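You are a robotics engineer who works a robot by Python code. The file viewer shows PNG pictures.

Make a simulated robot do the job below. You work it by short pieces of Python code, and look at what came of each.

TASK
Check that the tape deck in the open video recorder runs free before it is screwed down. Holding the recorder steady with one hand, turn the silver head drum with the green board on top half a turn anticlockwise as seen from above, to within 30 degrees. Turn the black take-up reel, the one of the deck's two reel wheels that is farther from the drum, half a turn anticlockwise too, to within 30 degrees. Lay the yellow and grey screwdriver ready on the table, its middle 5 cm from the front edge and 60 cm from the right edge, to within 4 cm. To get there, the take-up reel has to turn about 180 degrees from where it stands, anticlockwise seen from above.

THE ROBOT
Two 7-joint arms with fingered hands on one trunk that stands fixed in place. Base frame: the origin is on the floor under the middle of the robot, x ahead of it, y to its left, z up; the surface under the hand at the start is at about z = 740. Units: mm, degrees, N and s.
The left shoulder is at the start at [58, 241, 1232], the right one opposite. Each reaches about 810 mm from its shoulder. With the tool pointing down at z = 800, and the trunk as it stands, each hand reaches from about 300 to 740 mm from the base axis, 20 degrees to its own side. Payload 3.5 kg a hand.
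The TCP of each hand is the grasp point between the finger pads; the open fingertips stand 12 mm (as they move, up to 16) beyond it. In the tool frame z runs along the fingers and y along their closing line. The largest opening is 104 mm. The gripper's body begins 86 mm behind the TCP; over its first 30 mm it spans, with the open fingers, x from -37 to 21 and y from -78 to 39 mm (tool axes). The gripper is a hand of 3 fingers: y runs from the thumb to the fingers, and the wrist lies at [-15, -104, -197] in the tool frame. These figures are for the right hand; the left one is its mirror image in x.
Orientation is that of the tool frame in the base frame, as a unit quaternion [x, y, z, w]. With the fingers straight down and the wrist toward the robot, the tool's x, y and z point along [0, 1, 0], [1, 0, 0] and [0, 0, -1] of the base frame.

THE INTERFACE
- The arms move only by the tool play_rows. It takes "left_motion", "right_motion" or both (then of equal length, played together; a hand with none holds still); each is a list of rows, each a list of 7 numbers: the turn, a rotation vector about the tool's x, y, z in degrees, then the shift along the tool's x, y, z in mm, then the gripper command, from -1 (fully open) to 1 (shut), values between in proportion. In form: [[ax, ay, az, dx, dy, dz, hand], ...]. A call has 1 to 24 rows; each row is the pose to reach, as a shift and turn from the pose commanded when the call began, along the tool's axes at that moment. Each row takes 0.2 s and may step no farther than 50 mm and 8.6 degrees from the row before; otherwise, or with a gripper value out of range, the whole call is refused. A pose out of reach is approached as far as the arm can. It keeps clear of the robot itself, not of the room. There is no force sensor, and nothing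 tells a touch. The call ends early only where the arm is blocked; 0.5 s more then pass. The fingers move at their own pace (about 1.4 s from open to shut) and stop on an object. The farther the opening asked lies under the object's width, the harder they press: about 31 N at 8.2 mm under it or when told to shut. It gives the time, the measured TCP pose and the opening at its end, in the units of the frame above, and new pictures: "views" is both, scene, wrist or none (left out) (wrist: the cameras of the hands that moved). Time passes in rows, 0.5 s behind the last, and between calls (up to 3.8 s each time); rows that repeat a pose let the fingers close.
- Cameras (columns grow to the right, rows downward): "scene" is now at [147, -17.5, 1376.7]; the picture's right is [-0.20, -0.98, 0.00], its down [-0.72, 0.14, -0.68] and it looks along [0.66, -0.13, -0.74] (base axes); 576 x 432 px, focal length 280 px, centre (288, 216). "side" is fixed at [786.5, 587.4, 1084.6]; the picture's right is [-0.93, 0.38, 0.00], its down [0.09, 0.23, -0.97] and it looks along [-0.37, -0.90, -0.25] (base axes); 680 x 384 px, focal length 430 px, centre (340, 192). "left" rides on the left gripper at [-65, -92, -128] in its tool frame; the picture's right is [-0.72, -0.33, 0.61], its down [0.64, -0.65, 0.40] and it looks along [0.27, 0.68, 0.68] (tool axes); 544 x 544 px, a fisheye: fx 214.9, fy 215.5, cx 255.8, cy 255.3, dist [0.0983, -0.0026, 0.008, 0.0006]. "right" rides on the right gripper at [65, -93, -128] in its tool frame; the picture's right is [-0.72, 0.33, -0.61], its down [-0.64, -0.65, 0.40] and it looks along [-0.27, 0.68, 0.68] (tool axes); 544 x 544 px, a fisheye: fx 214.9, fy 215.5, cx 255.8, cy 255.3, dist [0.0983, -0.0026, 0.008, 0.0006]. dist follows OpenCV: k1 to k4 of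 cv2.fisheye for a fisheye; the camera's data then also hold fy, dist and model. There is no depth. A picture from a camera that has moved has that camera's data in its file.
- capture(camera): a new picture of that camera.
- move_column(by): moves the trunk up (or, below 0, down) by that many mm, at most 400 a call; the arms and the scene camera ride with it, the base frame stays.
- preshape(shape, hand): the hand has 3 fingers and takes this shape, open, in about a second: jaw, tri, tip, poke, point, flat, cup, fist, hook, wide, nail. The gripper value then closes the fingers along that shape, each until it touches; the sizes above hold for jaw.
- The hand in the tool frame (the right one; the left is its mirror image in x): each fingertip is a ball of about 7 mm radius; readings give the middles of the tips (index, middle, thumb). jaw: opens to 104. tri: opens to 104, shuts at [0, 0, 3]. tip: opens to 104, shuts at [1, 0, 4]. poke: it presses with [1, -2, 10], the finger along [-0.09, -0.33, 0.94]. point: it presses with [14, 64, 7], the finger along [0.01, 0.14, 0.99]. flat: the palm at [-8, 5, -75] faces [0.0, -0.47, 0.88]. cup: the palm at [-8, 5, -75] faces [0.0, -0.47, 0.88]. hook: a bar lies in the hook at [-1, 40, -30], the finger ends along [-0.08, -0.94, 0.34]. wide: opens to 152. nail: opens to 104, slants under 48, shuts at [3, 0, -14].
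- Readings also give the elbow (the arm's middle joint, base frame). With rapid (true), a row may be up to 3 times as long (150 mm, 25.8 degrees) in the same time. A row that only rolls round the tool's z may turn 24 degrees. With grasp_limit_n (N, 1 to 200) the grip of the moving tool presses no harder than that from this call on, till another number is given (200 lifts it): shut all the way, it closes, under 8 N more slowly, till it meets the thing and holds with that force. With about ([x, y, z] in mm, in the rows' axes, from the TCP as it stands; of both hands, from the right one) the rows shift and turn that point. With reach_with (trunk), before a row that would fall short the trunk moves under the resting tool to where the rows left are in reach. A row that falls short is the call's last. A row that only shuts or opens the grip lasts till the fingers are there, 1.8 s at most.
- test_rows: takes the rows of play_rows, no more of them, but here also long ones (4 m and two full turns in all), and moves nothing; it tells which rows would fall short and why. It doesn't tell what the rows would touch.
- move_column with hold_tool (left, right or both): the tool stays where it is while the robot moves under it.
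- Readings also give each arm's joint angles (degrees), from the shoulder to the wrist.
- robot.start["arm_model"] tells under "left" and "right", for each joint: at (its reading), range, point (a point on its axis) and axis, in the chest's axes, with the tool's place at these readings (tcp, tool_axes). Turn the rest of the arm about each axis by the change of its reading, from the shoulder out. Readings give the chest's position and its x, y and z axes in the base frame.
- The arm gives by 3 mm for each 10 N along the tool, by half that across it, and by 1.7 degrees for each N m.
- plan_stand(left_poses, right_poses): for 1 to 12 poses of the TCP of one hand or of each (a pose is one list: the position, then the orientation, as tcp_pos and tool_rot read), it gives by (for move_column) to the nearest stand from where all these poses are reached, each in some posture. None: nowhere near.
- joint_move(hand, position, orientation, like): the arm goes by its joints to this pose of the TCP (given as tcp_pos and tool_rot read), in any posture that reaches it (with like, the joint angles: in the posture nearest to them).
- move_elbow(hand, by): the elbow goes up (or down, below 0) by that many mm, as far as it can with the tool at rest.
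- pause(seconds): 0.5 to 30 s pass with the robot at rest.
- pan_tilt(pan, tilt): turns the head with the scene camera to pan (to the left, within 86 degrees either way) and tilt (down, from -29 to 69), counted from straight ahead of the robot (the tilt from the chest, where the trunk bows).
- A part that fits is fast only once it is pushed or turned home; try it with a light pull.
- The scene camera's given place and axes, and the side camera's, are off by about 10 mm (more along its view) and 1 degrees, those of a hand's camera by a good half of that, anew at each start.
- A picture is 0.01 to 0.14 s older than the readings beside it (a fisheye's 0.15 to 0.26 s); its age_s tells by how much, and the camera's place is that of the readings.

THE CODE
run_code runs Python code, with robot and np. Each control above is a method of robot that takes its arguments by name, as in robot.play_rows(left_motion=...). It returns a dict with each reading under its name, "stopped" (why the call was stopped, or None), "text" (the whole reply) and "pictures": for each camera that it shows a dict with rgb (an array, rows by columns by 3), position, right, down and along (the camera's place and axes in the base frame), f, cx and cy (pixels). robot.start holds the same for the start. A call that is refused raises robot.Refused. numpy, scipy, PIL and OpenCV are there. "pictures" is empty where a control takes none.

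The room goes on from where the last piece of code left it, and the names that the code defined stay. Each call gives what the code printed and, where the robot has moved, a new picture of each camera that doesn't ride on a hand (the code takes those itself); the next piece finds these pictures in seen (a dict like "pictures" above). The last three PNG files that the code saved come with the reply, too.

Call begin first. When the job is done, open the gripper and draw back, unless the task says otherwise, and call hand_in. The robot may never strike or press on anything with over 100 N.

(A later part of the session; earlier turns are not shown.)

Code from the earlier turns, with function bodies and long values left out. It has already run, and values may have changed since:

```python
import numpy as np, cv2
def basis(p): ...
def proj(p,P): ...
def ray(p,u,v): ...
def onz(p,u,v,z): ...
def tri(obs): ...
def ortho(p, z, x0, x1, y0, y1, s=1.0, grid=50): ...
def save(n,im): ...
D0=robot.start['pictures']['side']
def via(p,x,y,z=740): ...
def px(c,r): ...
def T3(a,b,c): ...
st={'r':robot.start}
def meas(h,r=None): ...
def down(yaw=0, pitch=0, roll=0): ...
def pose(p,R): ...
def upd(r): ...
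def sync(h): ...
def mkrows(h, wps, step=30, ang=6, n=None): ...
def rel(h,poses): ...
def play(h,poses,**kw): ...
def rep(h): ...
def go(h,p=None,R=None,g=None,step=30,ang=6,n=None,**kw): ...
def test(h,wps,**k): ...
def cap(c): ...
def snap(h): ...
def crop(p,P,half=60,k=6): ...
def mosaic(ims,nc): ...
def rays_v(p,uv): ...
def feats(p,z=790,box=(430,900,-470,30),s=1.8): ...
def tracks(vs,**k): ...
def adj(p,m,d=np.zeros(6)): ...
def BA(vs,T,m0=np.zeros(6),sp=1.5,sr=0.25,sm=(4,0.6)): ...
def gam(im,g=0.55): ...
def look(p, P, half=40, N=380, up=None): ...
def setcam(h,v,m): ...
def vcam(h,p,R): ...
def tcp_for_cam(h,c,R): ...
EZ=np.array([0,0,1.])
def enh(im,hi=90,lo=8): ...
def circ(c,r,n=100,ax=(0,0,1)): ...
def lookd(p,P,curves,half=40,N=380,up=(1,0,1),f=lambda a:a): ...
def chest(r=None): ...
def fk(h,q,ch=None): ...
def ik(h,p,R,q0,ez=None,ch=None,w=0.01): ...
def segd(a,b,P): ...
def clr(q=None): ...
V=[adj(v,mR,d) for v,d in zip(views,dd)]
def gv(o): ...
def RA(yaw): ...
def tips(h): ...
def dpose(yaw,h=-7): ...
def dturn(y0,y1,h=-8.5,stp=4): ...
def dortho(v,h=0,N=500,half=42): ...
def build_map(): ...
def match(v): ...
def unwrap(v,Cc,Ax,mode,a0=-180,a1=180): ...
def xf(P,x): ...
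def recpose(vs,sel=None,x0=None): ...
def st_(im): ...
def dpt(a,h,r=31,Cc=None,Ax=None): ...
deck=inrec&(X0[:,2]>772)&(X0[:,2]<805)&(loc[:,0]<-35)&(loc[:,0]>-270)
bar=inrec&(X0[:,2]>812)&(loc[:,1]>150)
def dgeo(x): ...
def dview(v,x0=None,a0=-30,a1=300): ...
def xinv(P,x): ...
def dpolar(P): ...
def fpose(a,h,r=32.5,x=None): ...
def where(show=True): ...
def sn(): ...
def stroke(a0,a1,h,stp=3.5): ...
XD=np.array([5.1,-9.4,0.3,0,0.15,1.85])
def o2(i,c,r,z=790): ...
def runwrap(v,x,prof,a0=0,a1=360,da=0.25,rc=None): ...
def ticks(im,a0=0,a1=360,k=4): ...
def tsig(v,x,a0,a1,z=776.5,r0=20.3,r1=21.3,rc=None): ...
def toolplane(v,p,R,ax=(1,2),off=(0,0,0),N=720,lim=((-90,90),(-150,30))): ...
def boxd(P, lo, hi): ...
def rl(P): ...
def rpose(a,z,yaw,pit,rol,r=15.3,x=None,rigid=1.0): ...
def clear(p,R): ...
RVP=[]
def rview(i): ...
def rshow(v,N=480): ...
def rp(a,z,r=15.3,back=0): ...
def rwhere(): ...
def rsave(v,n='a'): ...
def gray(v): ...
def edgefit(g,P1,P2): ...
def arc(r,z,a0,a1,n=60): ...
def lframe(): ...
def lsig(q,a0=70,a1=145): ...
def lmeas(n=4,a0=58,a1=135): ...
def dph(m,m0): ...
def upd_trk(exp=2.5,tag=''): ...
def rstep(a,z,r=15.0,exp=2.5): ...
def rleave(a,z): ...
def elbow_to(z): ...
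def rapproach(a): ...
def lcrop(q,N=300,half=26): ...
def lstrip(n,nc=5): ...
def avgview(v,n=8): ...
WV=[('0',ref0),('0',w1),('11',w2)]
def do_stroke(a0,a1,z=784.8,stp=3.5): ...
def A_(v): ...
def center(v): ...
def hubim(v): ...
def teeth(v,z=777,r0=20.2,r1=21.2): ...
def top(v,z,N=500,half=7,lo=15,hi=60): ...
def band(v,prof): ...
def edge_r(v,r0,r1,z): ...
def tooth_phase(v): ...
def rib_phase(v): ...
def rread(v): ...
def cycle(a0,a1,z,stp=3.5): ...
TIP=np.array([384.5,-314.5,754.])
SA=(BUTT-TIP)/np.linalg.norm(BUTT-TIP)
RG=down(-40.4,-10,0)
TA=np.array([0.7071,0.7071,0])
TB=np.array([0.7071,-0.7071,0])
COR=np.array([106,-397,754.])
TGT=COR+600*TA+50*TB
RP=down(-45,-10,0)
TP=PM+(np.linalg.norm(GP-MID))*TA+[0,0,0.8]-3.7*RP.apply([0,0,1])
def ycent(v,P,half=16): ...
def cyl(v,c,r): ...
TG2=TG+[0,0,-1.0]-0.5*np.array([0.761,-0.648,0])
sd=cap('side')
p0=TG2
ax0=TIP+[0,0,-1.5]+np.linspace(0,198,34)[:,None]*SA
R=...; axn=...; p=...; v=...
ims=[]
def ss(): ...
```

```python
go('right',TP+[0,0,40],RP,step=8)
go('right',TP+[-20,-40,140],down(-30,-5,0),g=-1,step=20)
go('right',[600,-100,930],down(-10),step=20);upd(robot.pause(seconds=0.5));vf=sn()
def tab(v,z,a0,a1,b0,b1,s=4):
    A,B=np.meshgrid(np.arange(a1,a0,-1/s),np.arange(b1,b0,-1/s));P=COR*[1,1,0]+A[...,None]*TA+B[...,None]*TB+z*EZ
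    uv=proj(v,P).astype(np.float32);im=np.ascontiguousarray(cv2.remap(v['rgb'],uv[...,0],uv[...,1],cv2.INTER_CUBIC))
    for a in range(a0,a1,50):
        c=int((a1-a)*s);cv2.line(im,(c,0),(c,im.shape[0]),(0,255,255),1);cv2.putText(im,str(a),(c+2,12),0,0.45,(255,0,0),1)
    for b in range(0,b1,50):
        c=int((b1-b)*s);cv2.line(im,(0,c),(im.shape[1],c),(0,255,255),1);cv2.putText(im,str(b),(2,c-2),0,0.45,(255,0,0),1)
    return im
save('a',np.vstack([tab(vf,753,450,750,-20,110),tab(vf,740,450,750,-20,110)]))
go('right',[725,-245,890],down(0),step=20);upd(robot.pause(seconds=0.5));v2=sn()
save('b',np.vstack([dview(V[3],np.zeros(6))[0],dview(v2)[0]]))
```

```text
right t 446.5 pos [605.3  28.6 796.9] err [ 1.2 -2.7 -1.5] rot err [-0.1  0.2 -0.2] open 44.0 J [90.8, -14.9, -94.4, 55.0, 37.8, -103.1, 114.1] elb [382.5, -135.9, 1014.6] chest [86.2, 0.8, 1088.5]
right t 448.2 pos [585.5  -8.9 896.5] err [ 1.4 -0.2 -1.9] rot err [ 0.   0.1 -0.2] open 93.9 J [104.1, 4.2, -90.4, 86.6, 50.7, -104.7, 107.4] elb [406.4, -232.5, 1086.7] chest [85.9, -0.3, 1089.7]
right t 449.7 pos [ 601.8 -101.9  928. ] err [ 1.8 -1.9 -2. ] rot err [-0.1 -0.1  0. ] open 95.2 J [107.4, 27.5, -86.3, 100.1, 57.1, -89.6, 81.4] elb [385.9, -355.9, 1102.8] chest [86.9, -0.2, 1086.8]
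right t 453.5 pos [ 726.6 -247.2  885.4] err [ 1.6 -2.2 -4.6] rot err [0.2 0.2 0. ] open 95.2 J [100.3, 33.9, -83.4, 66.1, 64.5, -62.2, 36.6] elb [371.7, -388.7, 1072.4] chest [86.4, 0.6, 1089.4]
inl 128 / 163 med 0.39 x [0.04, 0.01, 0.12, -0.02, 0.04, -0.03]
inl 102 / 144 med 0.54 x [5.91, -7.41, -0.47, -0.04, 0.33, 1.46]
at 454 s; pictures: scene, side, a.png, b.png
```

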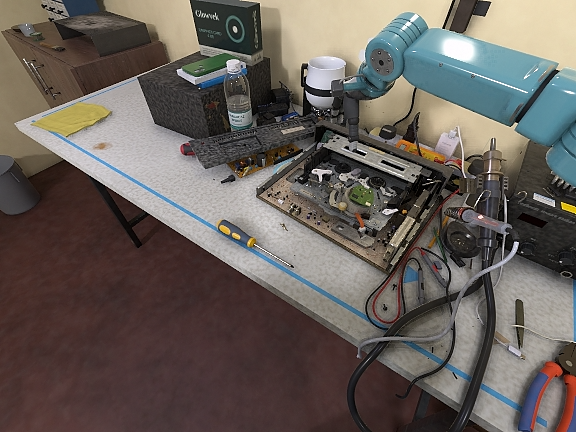

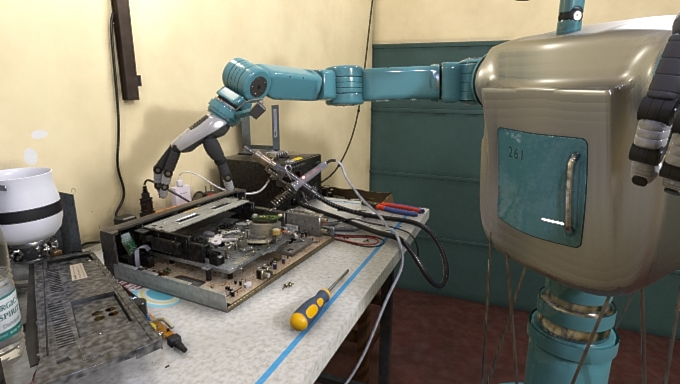

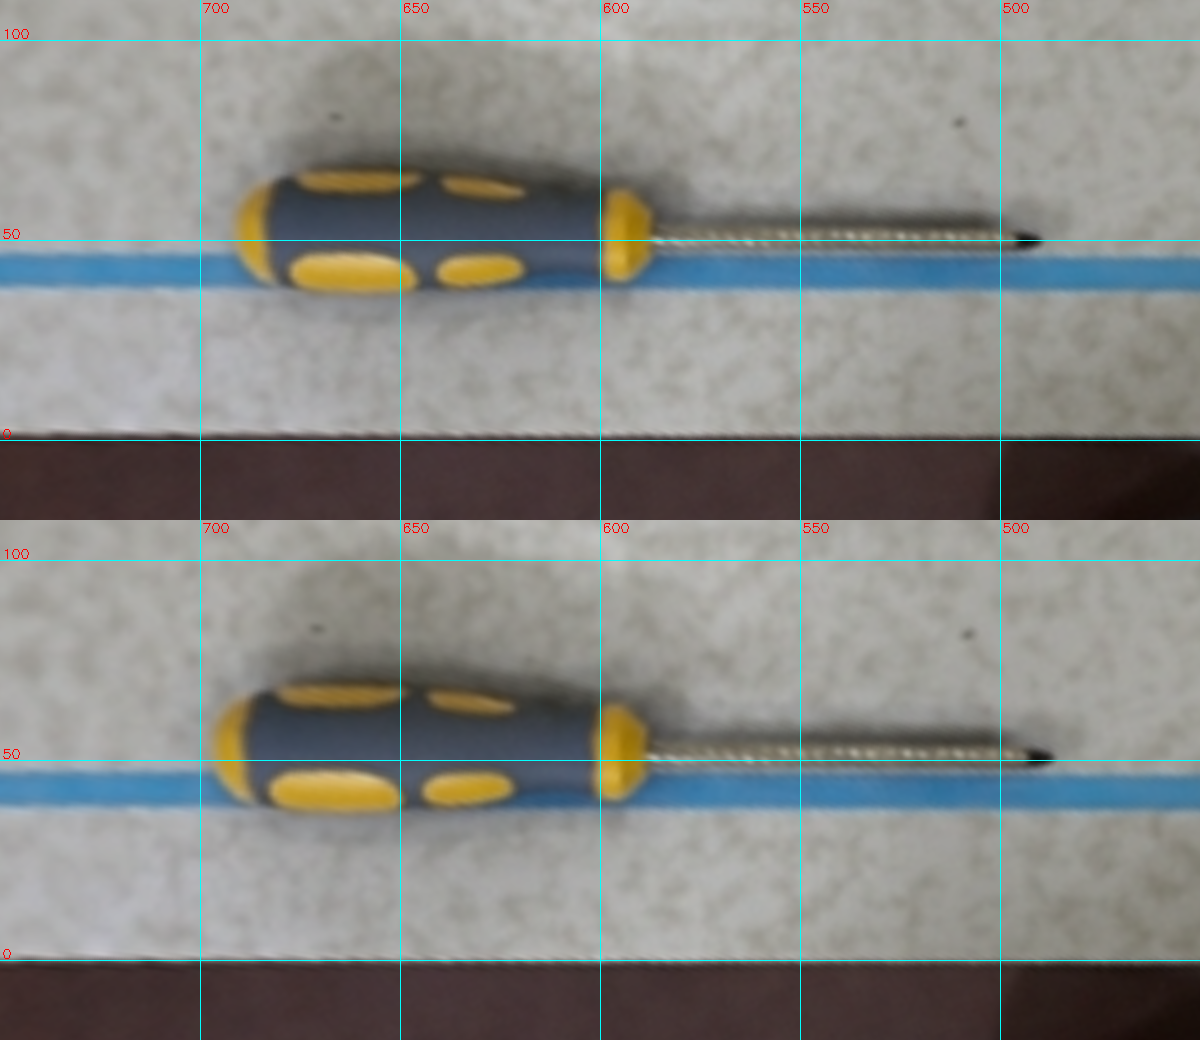

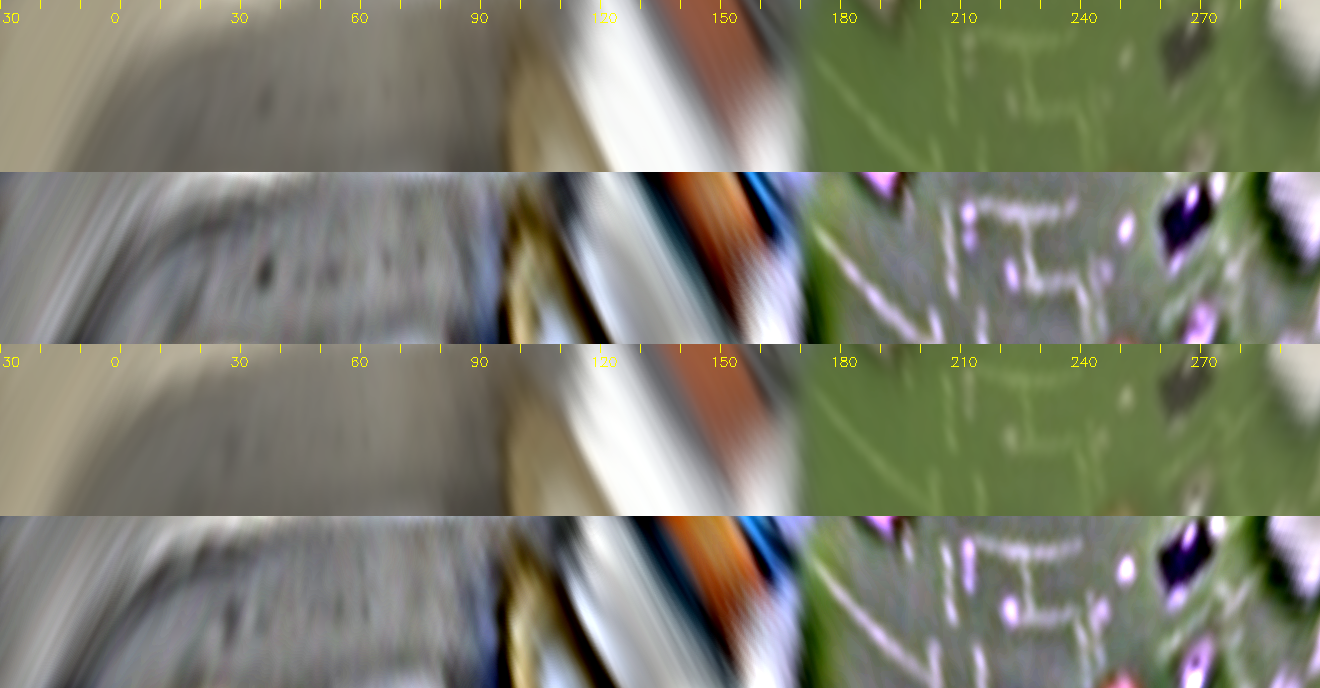

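```python
sync('right')
go('right',[725,-270,925],down(0,-15,-5),g=gv(8),step=20,grasp_limit_n=200);go('right',n=5)
go('right',RVP[0][0]+[-20,10,45],RVP[0][1],step=20);elbow_to(1100)
go('right',RVP[0][0]+[0,0,5],RVP[0][1],step=15);upd(robot.pause(seconds=0.5));w=sn();w['x']=recpose([w],deck|bar,XD);w=avgview(w);rread(w)
save('a',mosaic([rshow(A_(x),500) for x in(WV[-1][1],w)],2))
go('right',RVP[0][0]+[-50,30,80],RVP[0][1],step=20)
go('right',[560,-200,1050],down(0,-15,0),g=-1,step=25)
go('left',g=-1,n=5)
upd(robot.pause(seconds=2));print(st['r']['text'])
save('b',np.vstack([cv2.resize(p['rgb'][120:384,0:480],None,fx=2,fy=2,interpolation=cv2.INTER_CUBIC) for p in(D0,cap('side'))]))
```

```text
right t 457.4 pos [ 723.7 -269.9  927.8] err [-1.3  0.1  2.8] rot err [-0.2  0.1  0.1] open 29.4 J [103.0, 43.8, -86.9, 85.0, 47.2, -58.7, 51.4] elb [344.2, -431.4, 1082.1] chest [85.7, -0.0, 1088.0]
right t 458.8 pos [ 723.7 -269.7  927.7] err [-1.3  0.3  2.7] rot err [-0.1  0.2  0.1] open 8.3 J [103.0, 43.8, -86.9, 85.0, 47.3, -58.7, 51.4] elb [344.7, -427.9, 1079.6] chest [85.7, -0.0, 1088.0]
right t 460.4 pos [ 778.8 -327.5  906.5] err [-0.2  1.6  3.2] rot err [-0.2  0.1 -0. ] open 7.7 J [92.4, 43.8, -86.5, 79.0, 9.8, -48.0, 69.9] elb [337.4, -427.7, 1037.2] chest [85.6, 0.1, 1088.0]
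elbow [351.4, -416.0, 1101.1] clr 179
right t 463.0 pos [ 798.7 -339.1  865.2] err [-0.3  0.   1.9] rot err [-0.1  0.1  0.1] open 7.7 J [103.8, 37.0, -115.9, 67.7, 7.8, -38.9, 94.4] elb [363.8, -401.9, 1072.6] chest [86.0, 0.0, 1089.2]
inl 32 / 79 med 5.67 x [7.32, -6.89, 0.84, -0.28, 0.19, 1.42]
teeth 7.8  ribs 10.3
right t 464.9 pos [ 749.1 -309.3  940.2] err [ 0.1 -0.2  1.9] rot err [-0.2 -0.  -0. ] open 7.7 J [116.6, 43.8, -118.0, 90.2, 16.4, -52.1, 88.2] elb [338.8, -433.5, 1124.5] chest [85.7, 0.1, 1090.4]
right t 467.4 pos [ 558.5 -197.5 1052.6] err [-1.5  2.5  2.6] rot err [-0.1  0.1  0.2] open 96.4 J [143.7, 51.2, -108.1, 122.4, 67.6, -71.5, 76.0] elb [275.8, -456.6, 1208.9] chest [89.2, 1.2, 1086.3]
left t 475.0 pos [ 481.4  400.7 1029.5] err [ 1.4  0.7 -0.5] rot err [-0.1 -0.  -0.1] open 98.5 J [105.2, 86.2, -61.4, 119.9, 80.5, -86.4, 55.6] elb [153.2, 540.6, 1100.1] chest [88.9, 1.0, 1086.4]
t: 477.1
left_tcp_pos: [481.4, 400.8, 1029.5]
left_tool_rot: [0.572, 0.815, -0.051, 0.072]
left_opening: 98.5
left_shape: jaw
left_fingertips: [[-5.4, 57.5, 3.0], [11.6, 59.0, 4.1], [-0.7, -58.7, 2.0]]
left_joint angles: [105.2, 86.2, -61.4, 119.9, 80.5, -86.4, 55.6]
left_elbow: [153.2, 540.6, 1100.1]
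right_tcp_pos: [558.5, -197.8, 1052.7]
right_tool_rot: [0.7, 0.702, 0.092, 0.093]
right_opening: 97.7
right_shape: jaw
right_fingertips: [[6.6, 56.2, 4.7], [-11.4, 58.8, 4.0], [0.1, -58.7, 1.5]]
right_joint angles: [143.6, 51.2, -108.2, 122.4, 67.5, -71.5, 76.0]
right_elbow: [275.8, -456.6, 1208.9]
trunk travel left (down, up): [-183.0, 572.0]
chest position: [88.9, 1.0, 1086.4]
chest axes: [[0.97, 0.0, -0.2433], [0.0, 1.0, 0.0], [0.2433, 0.0, 0.97]]
head pan, tilt: [-11.2, 47.5]
at 477 s; pictures: scene, side, a.png, b.png
```

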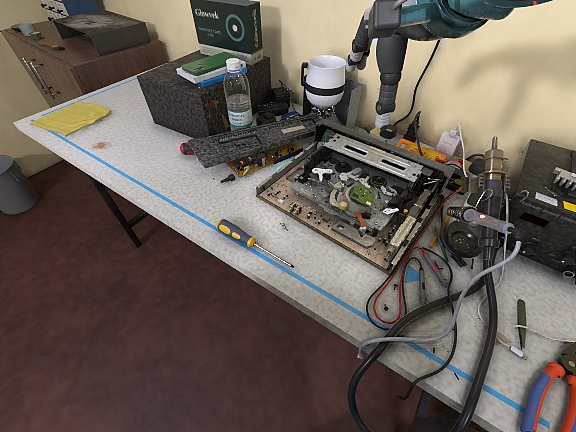

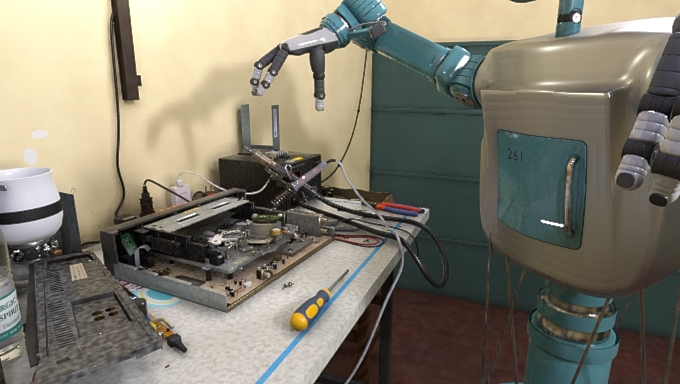

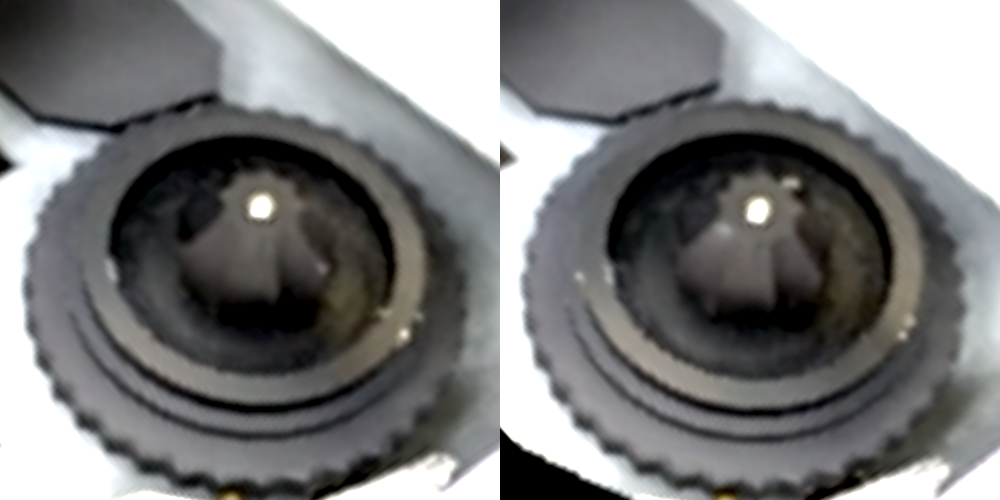

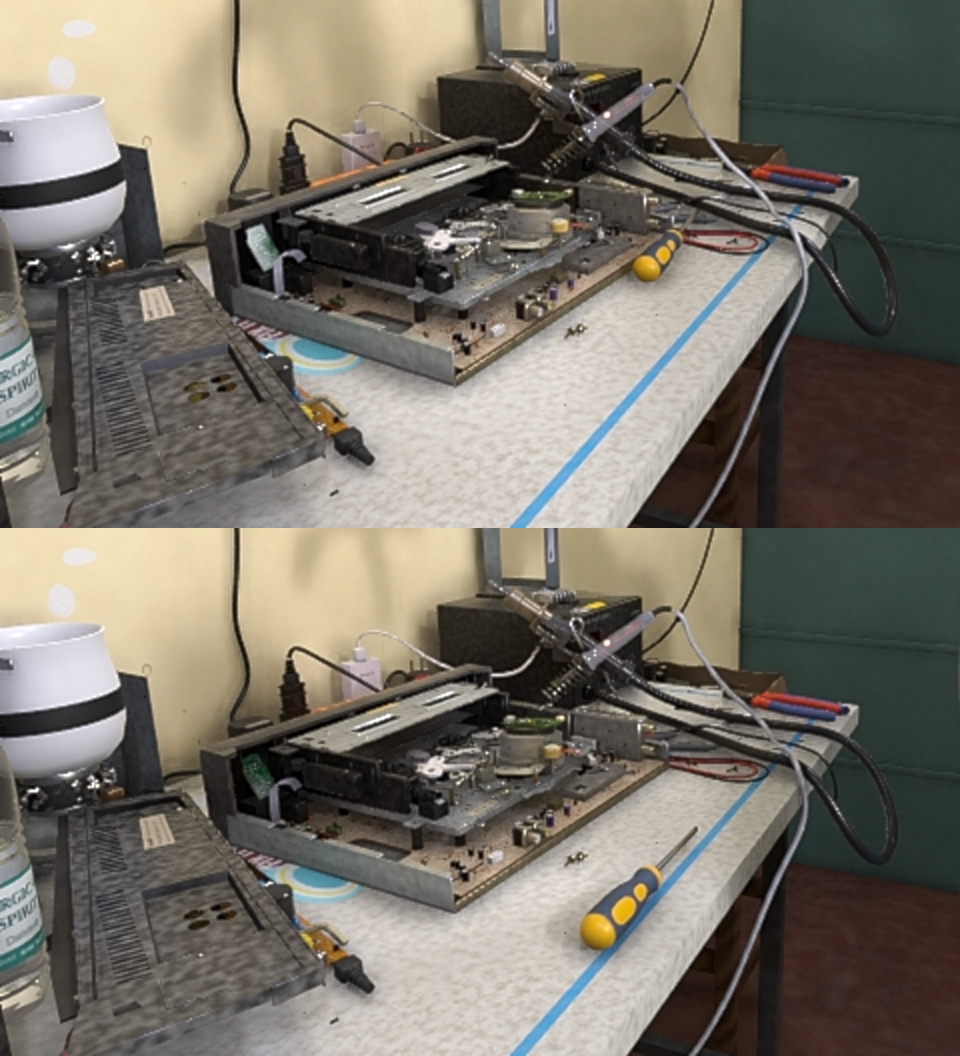

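Request:
hand_in()

```text
Handed in.
```

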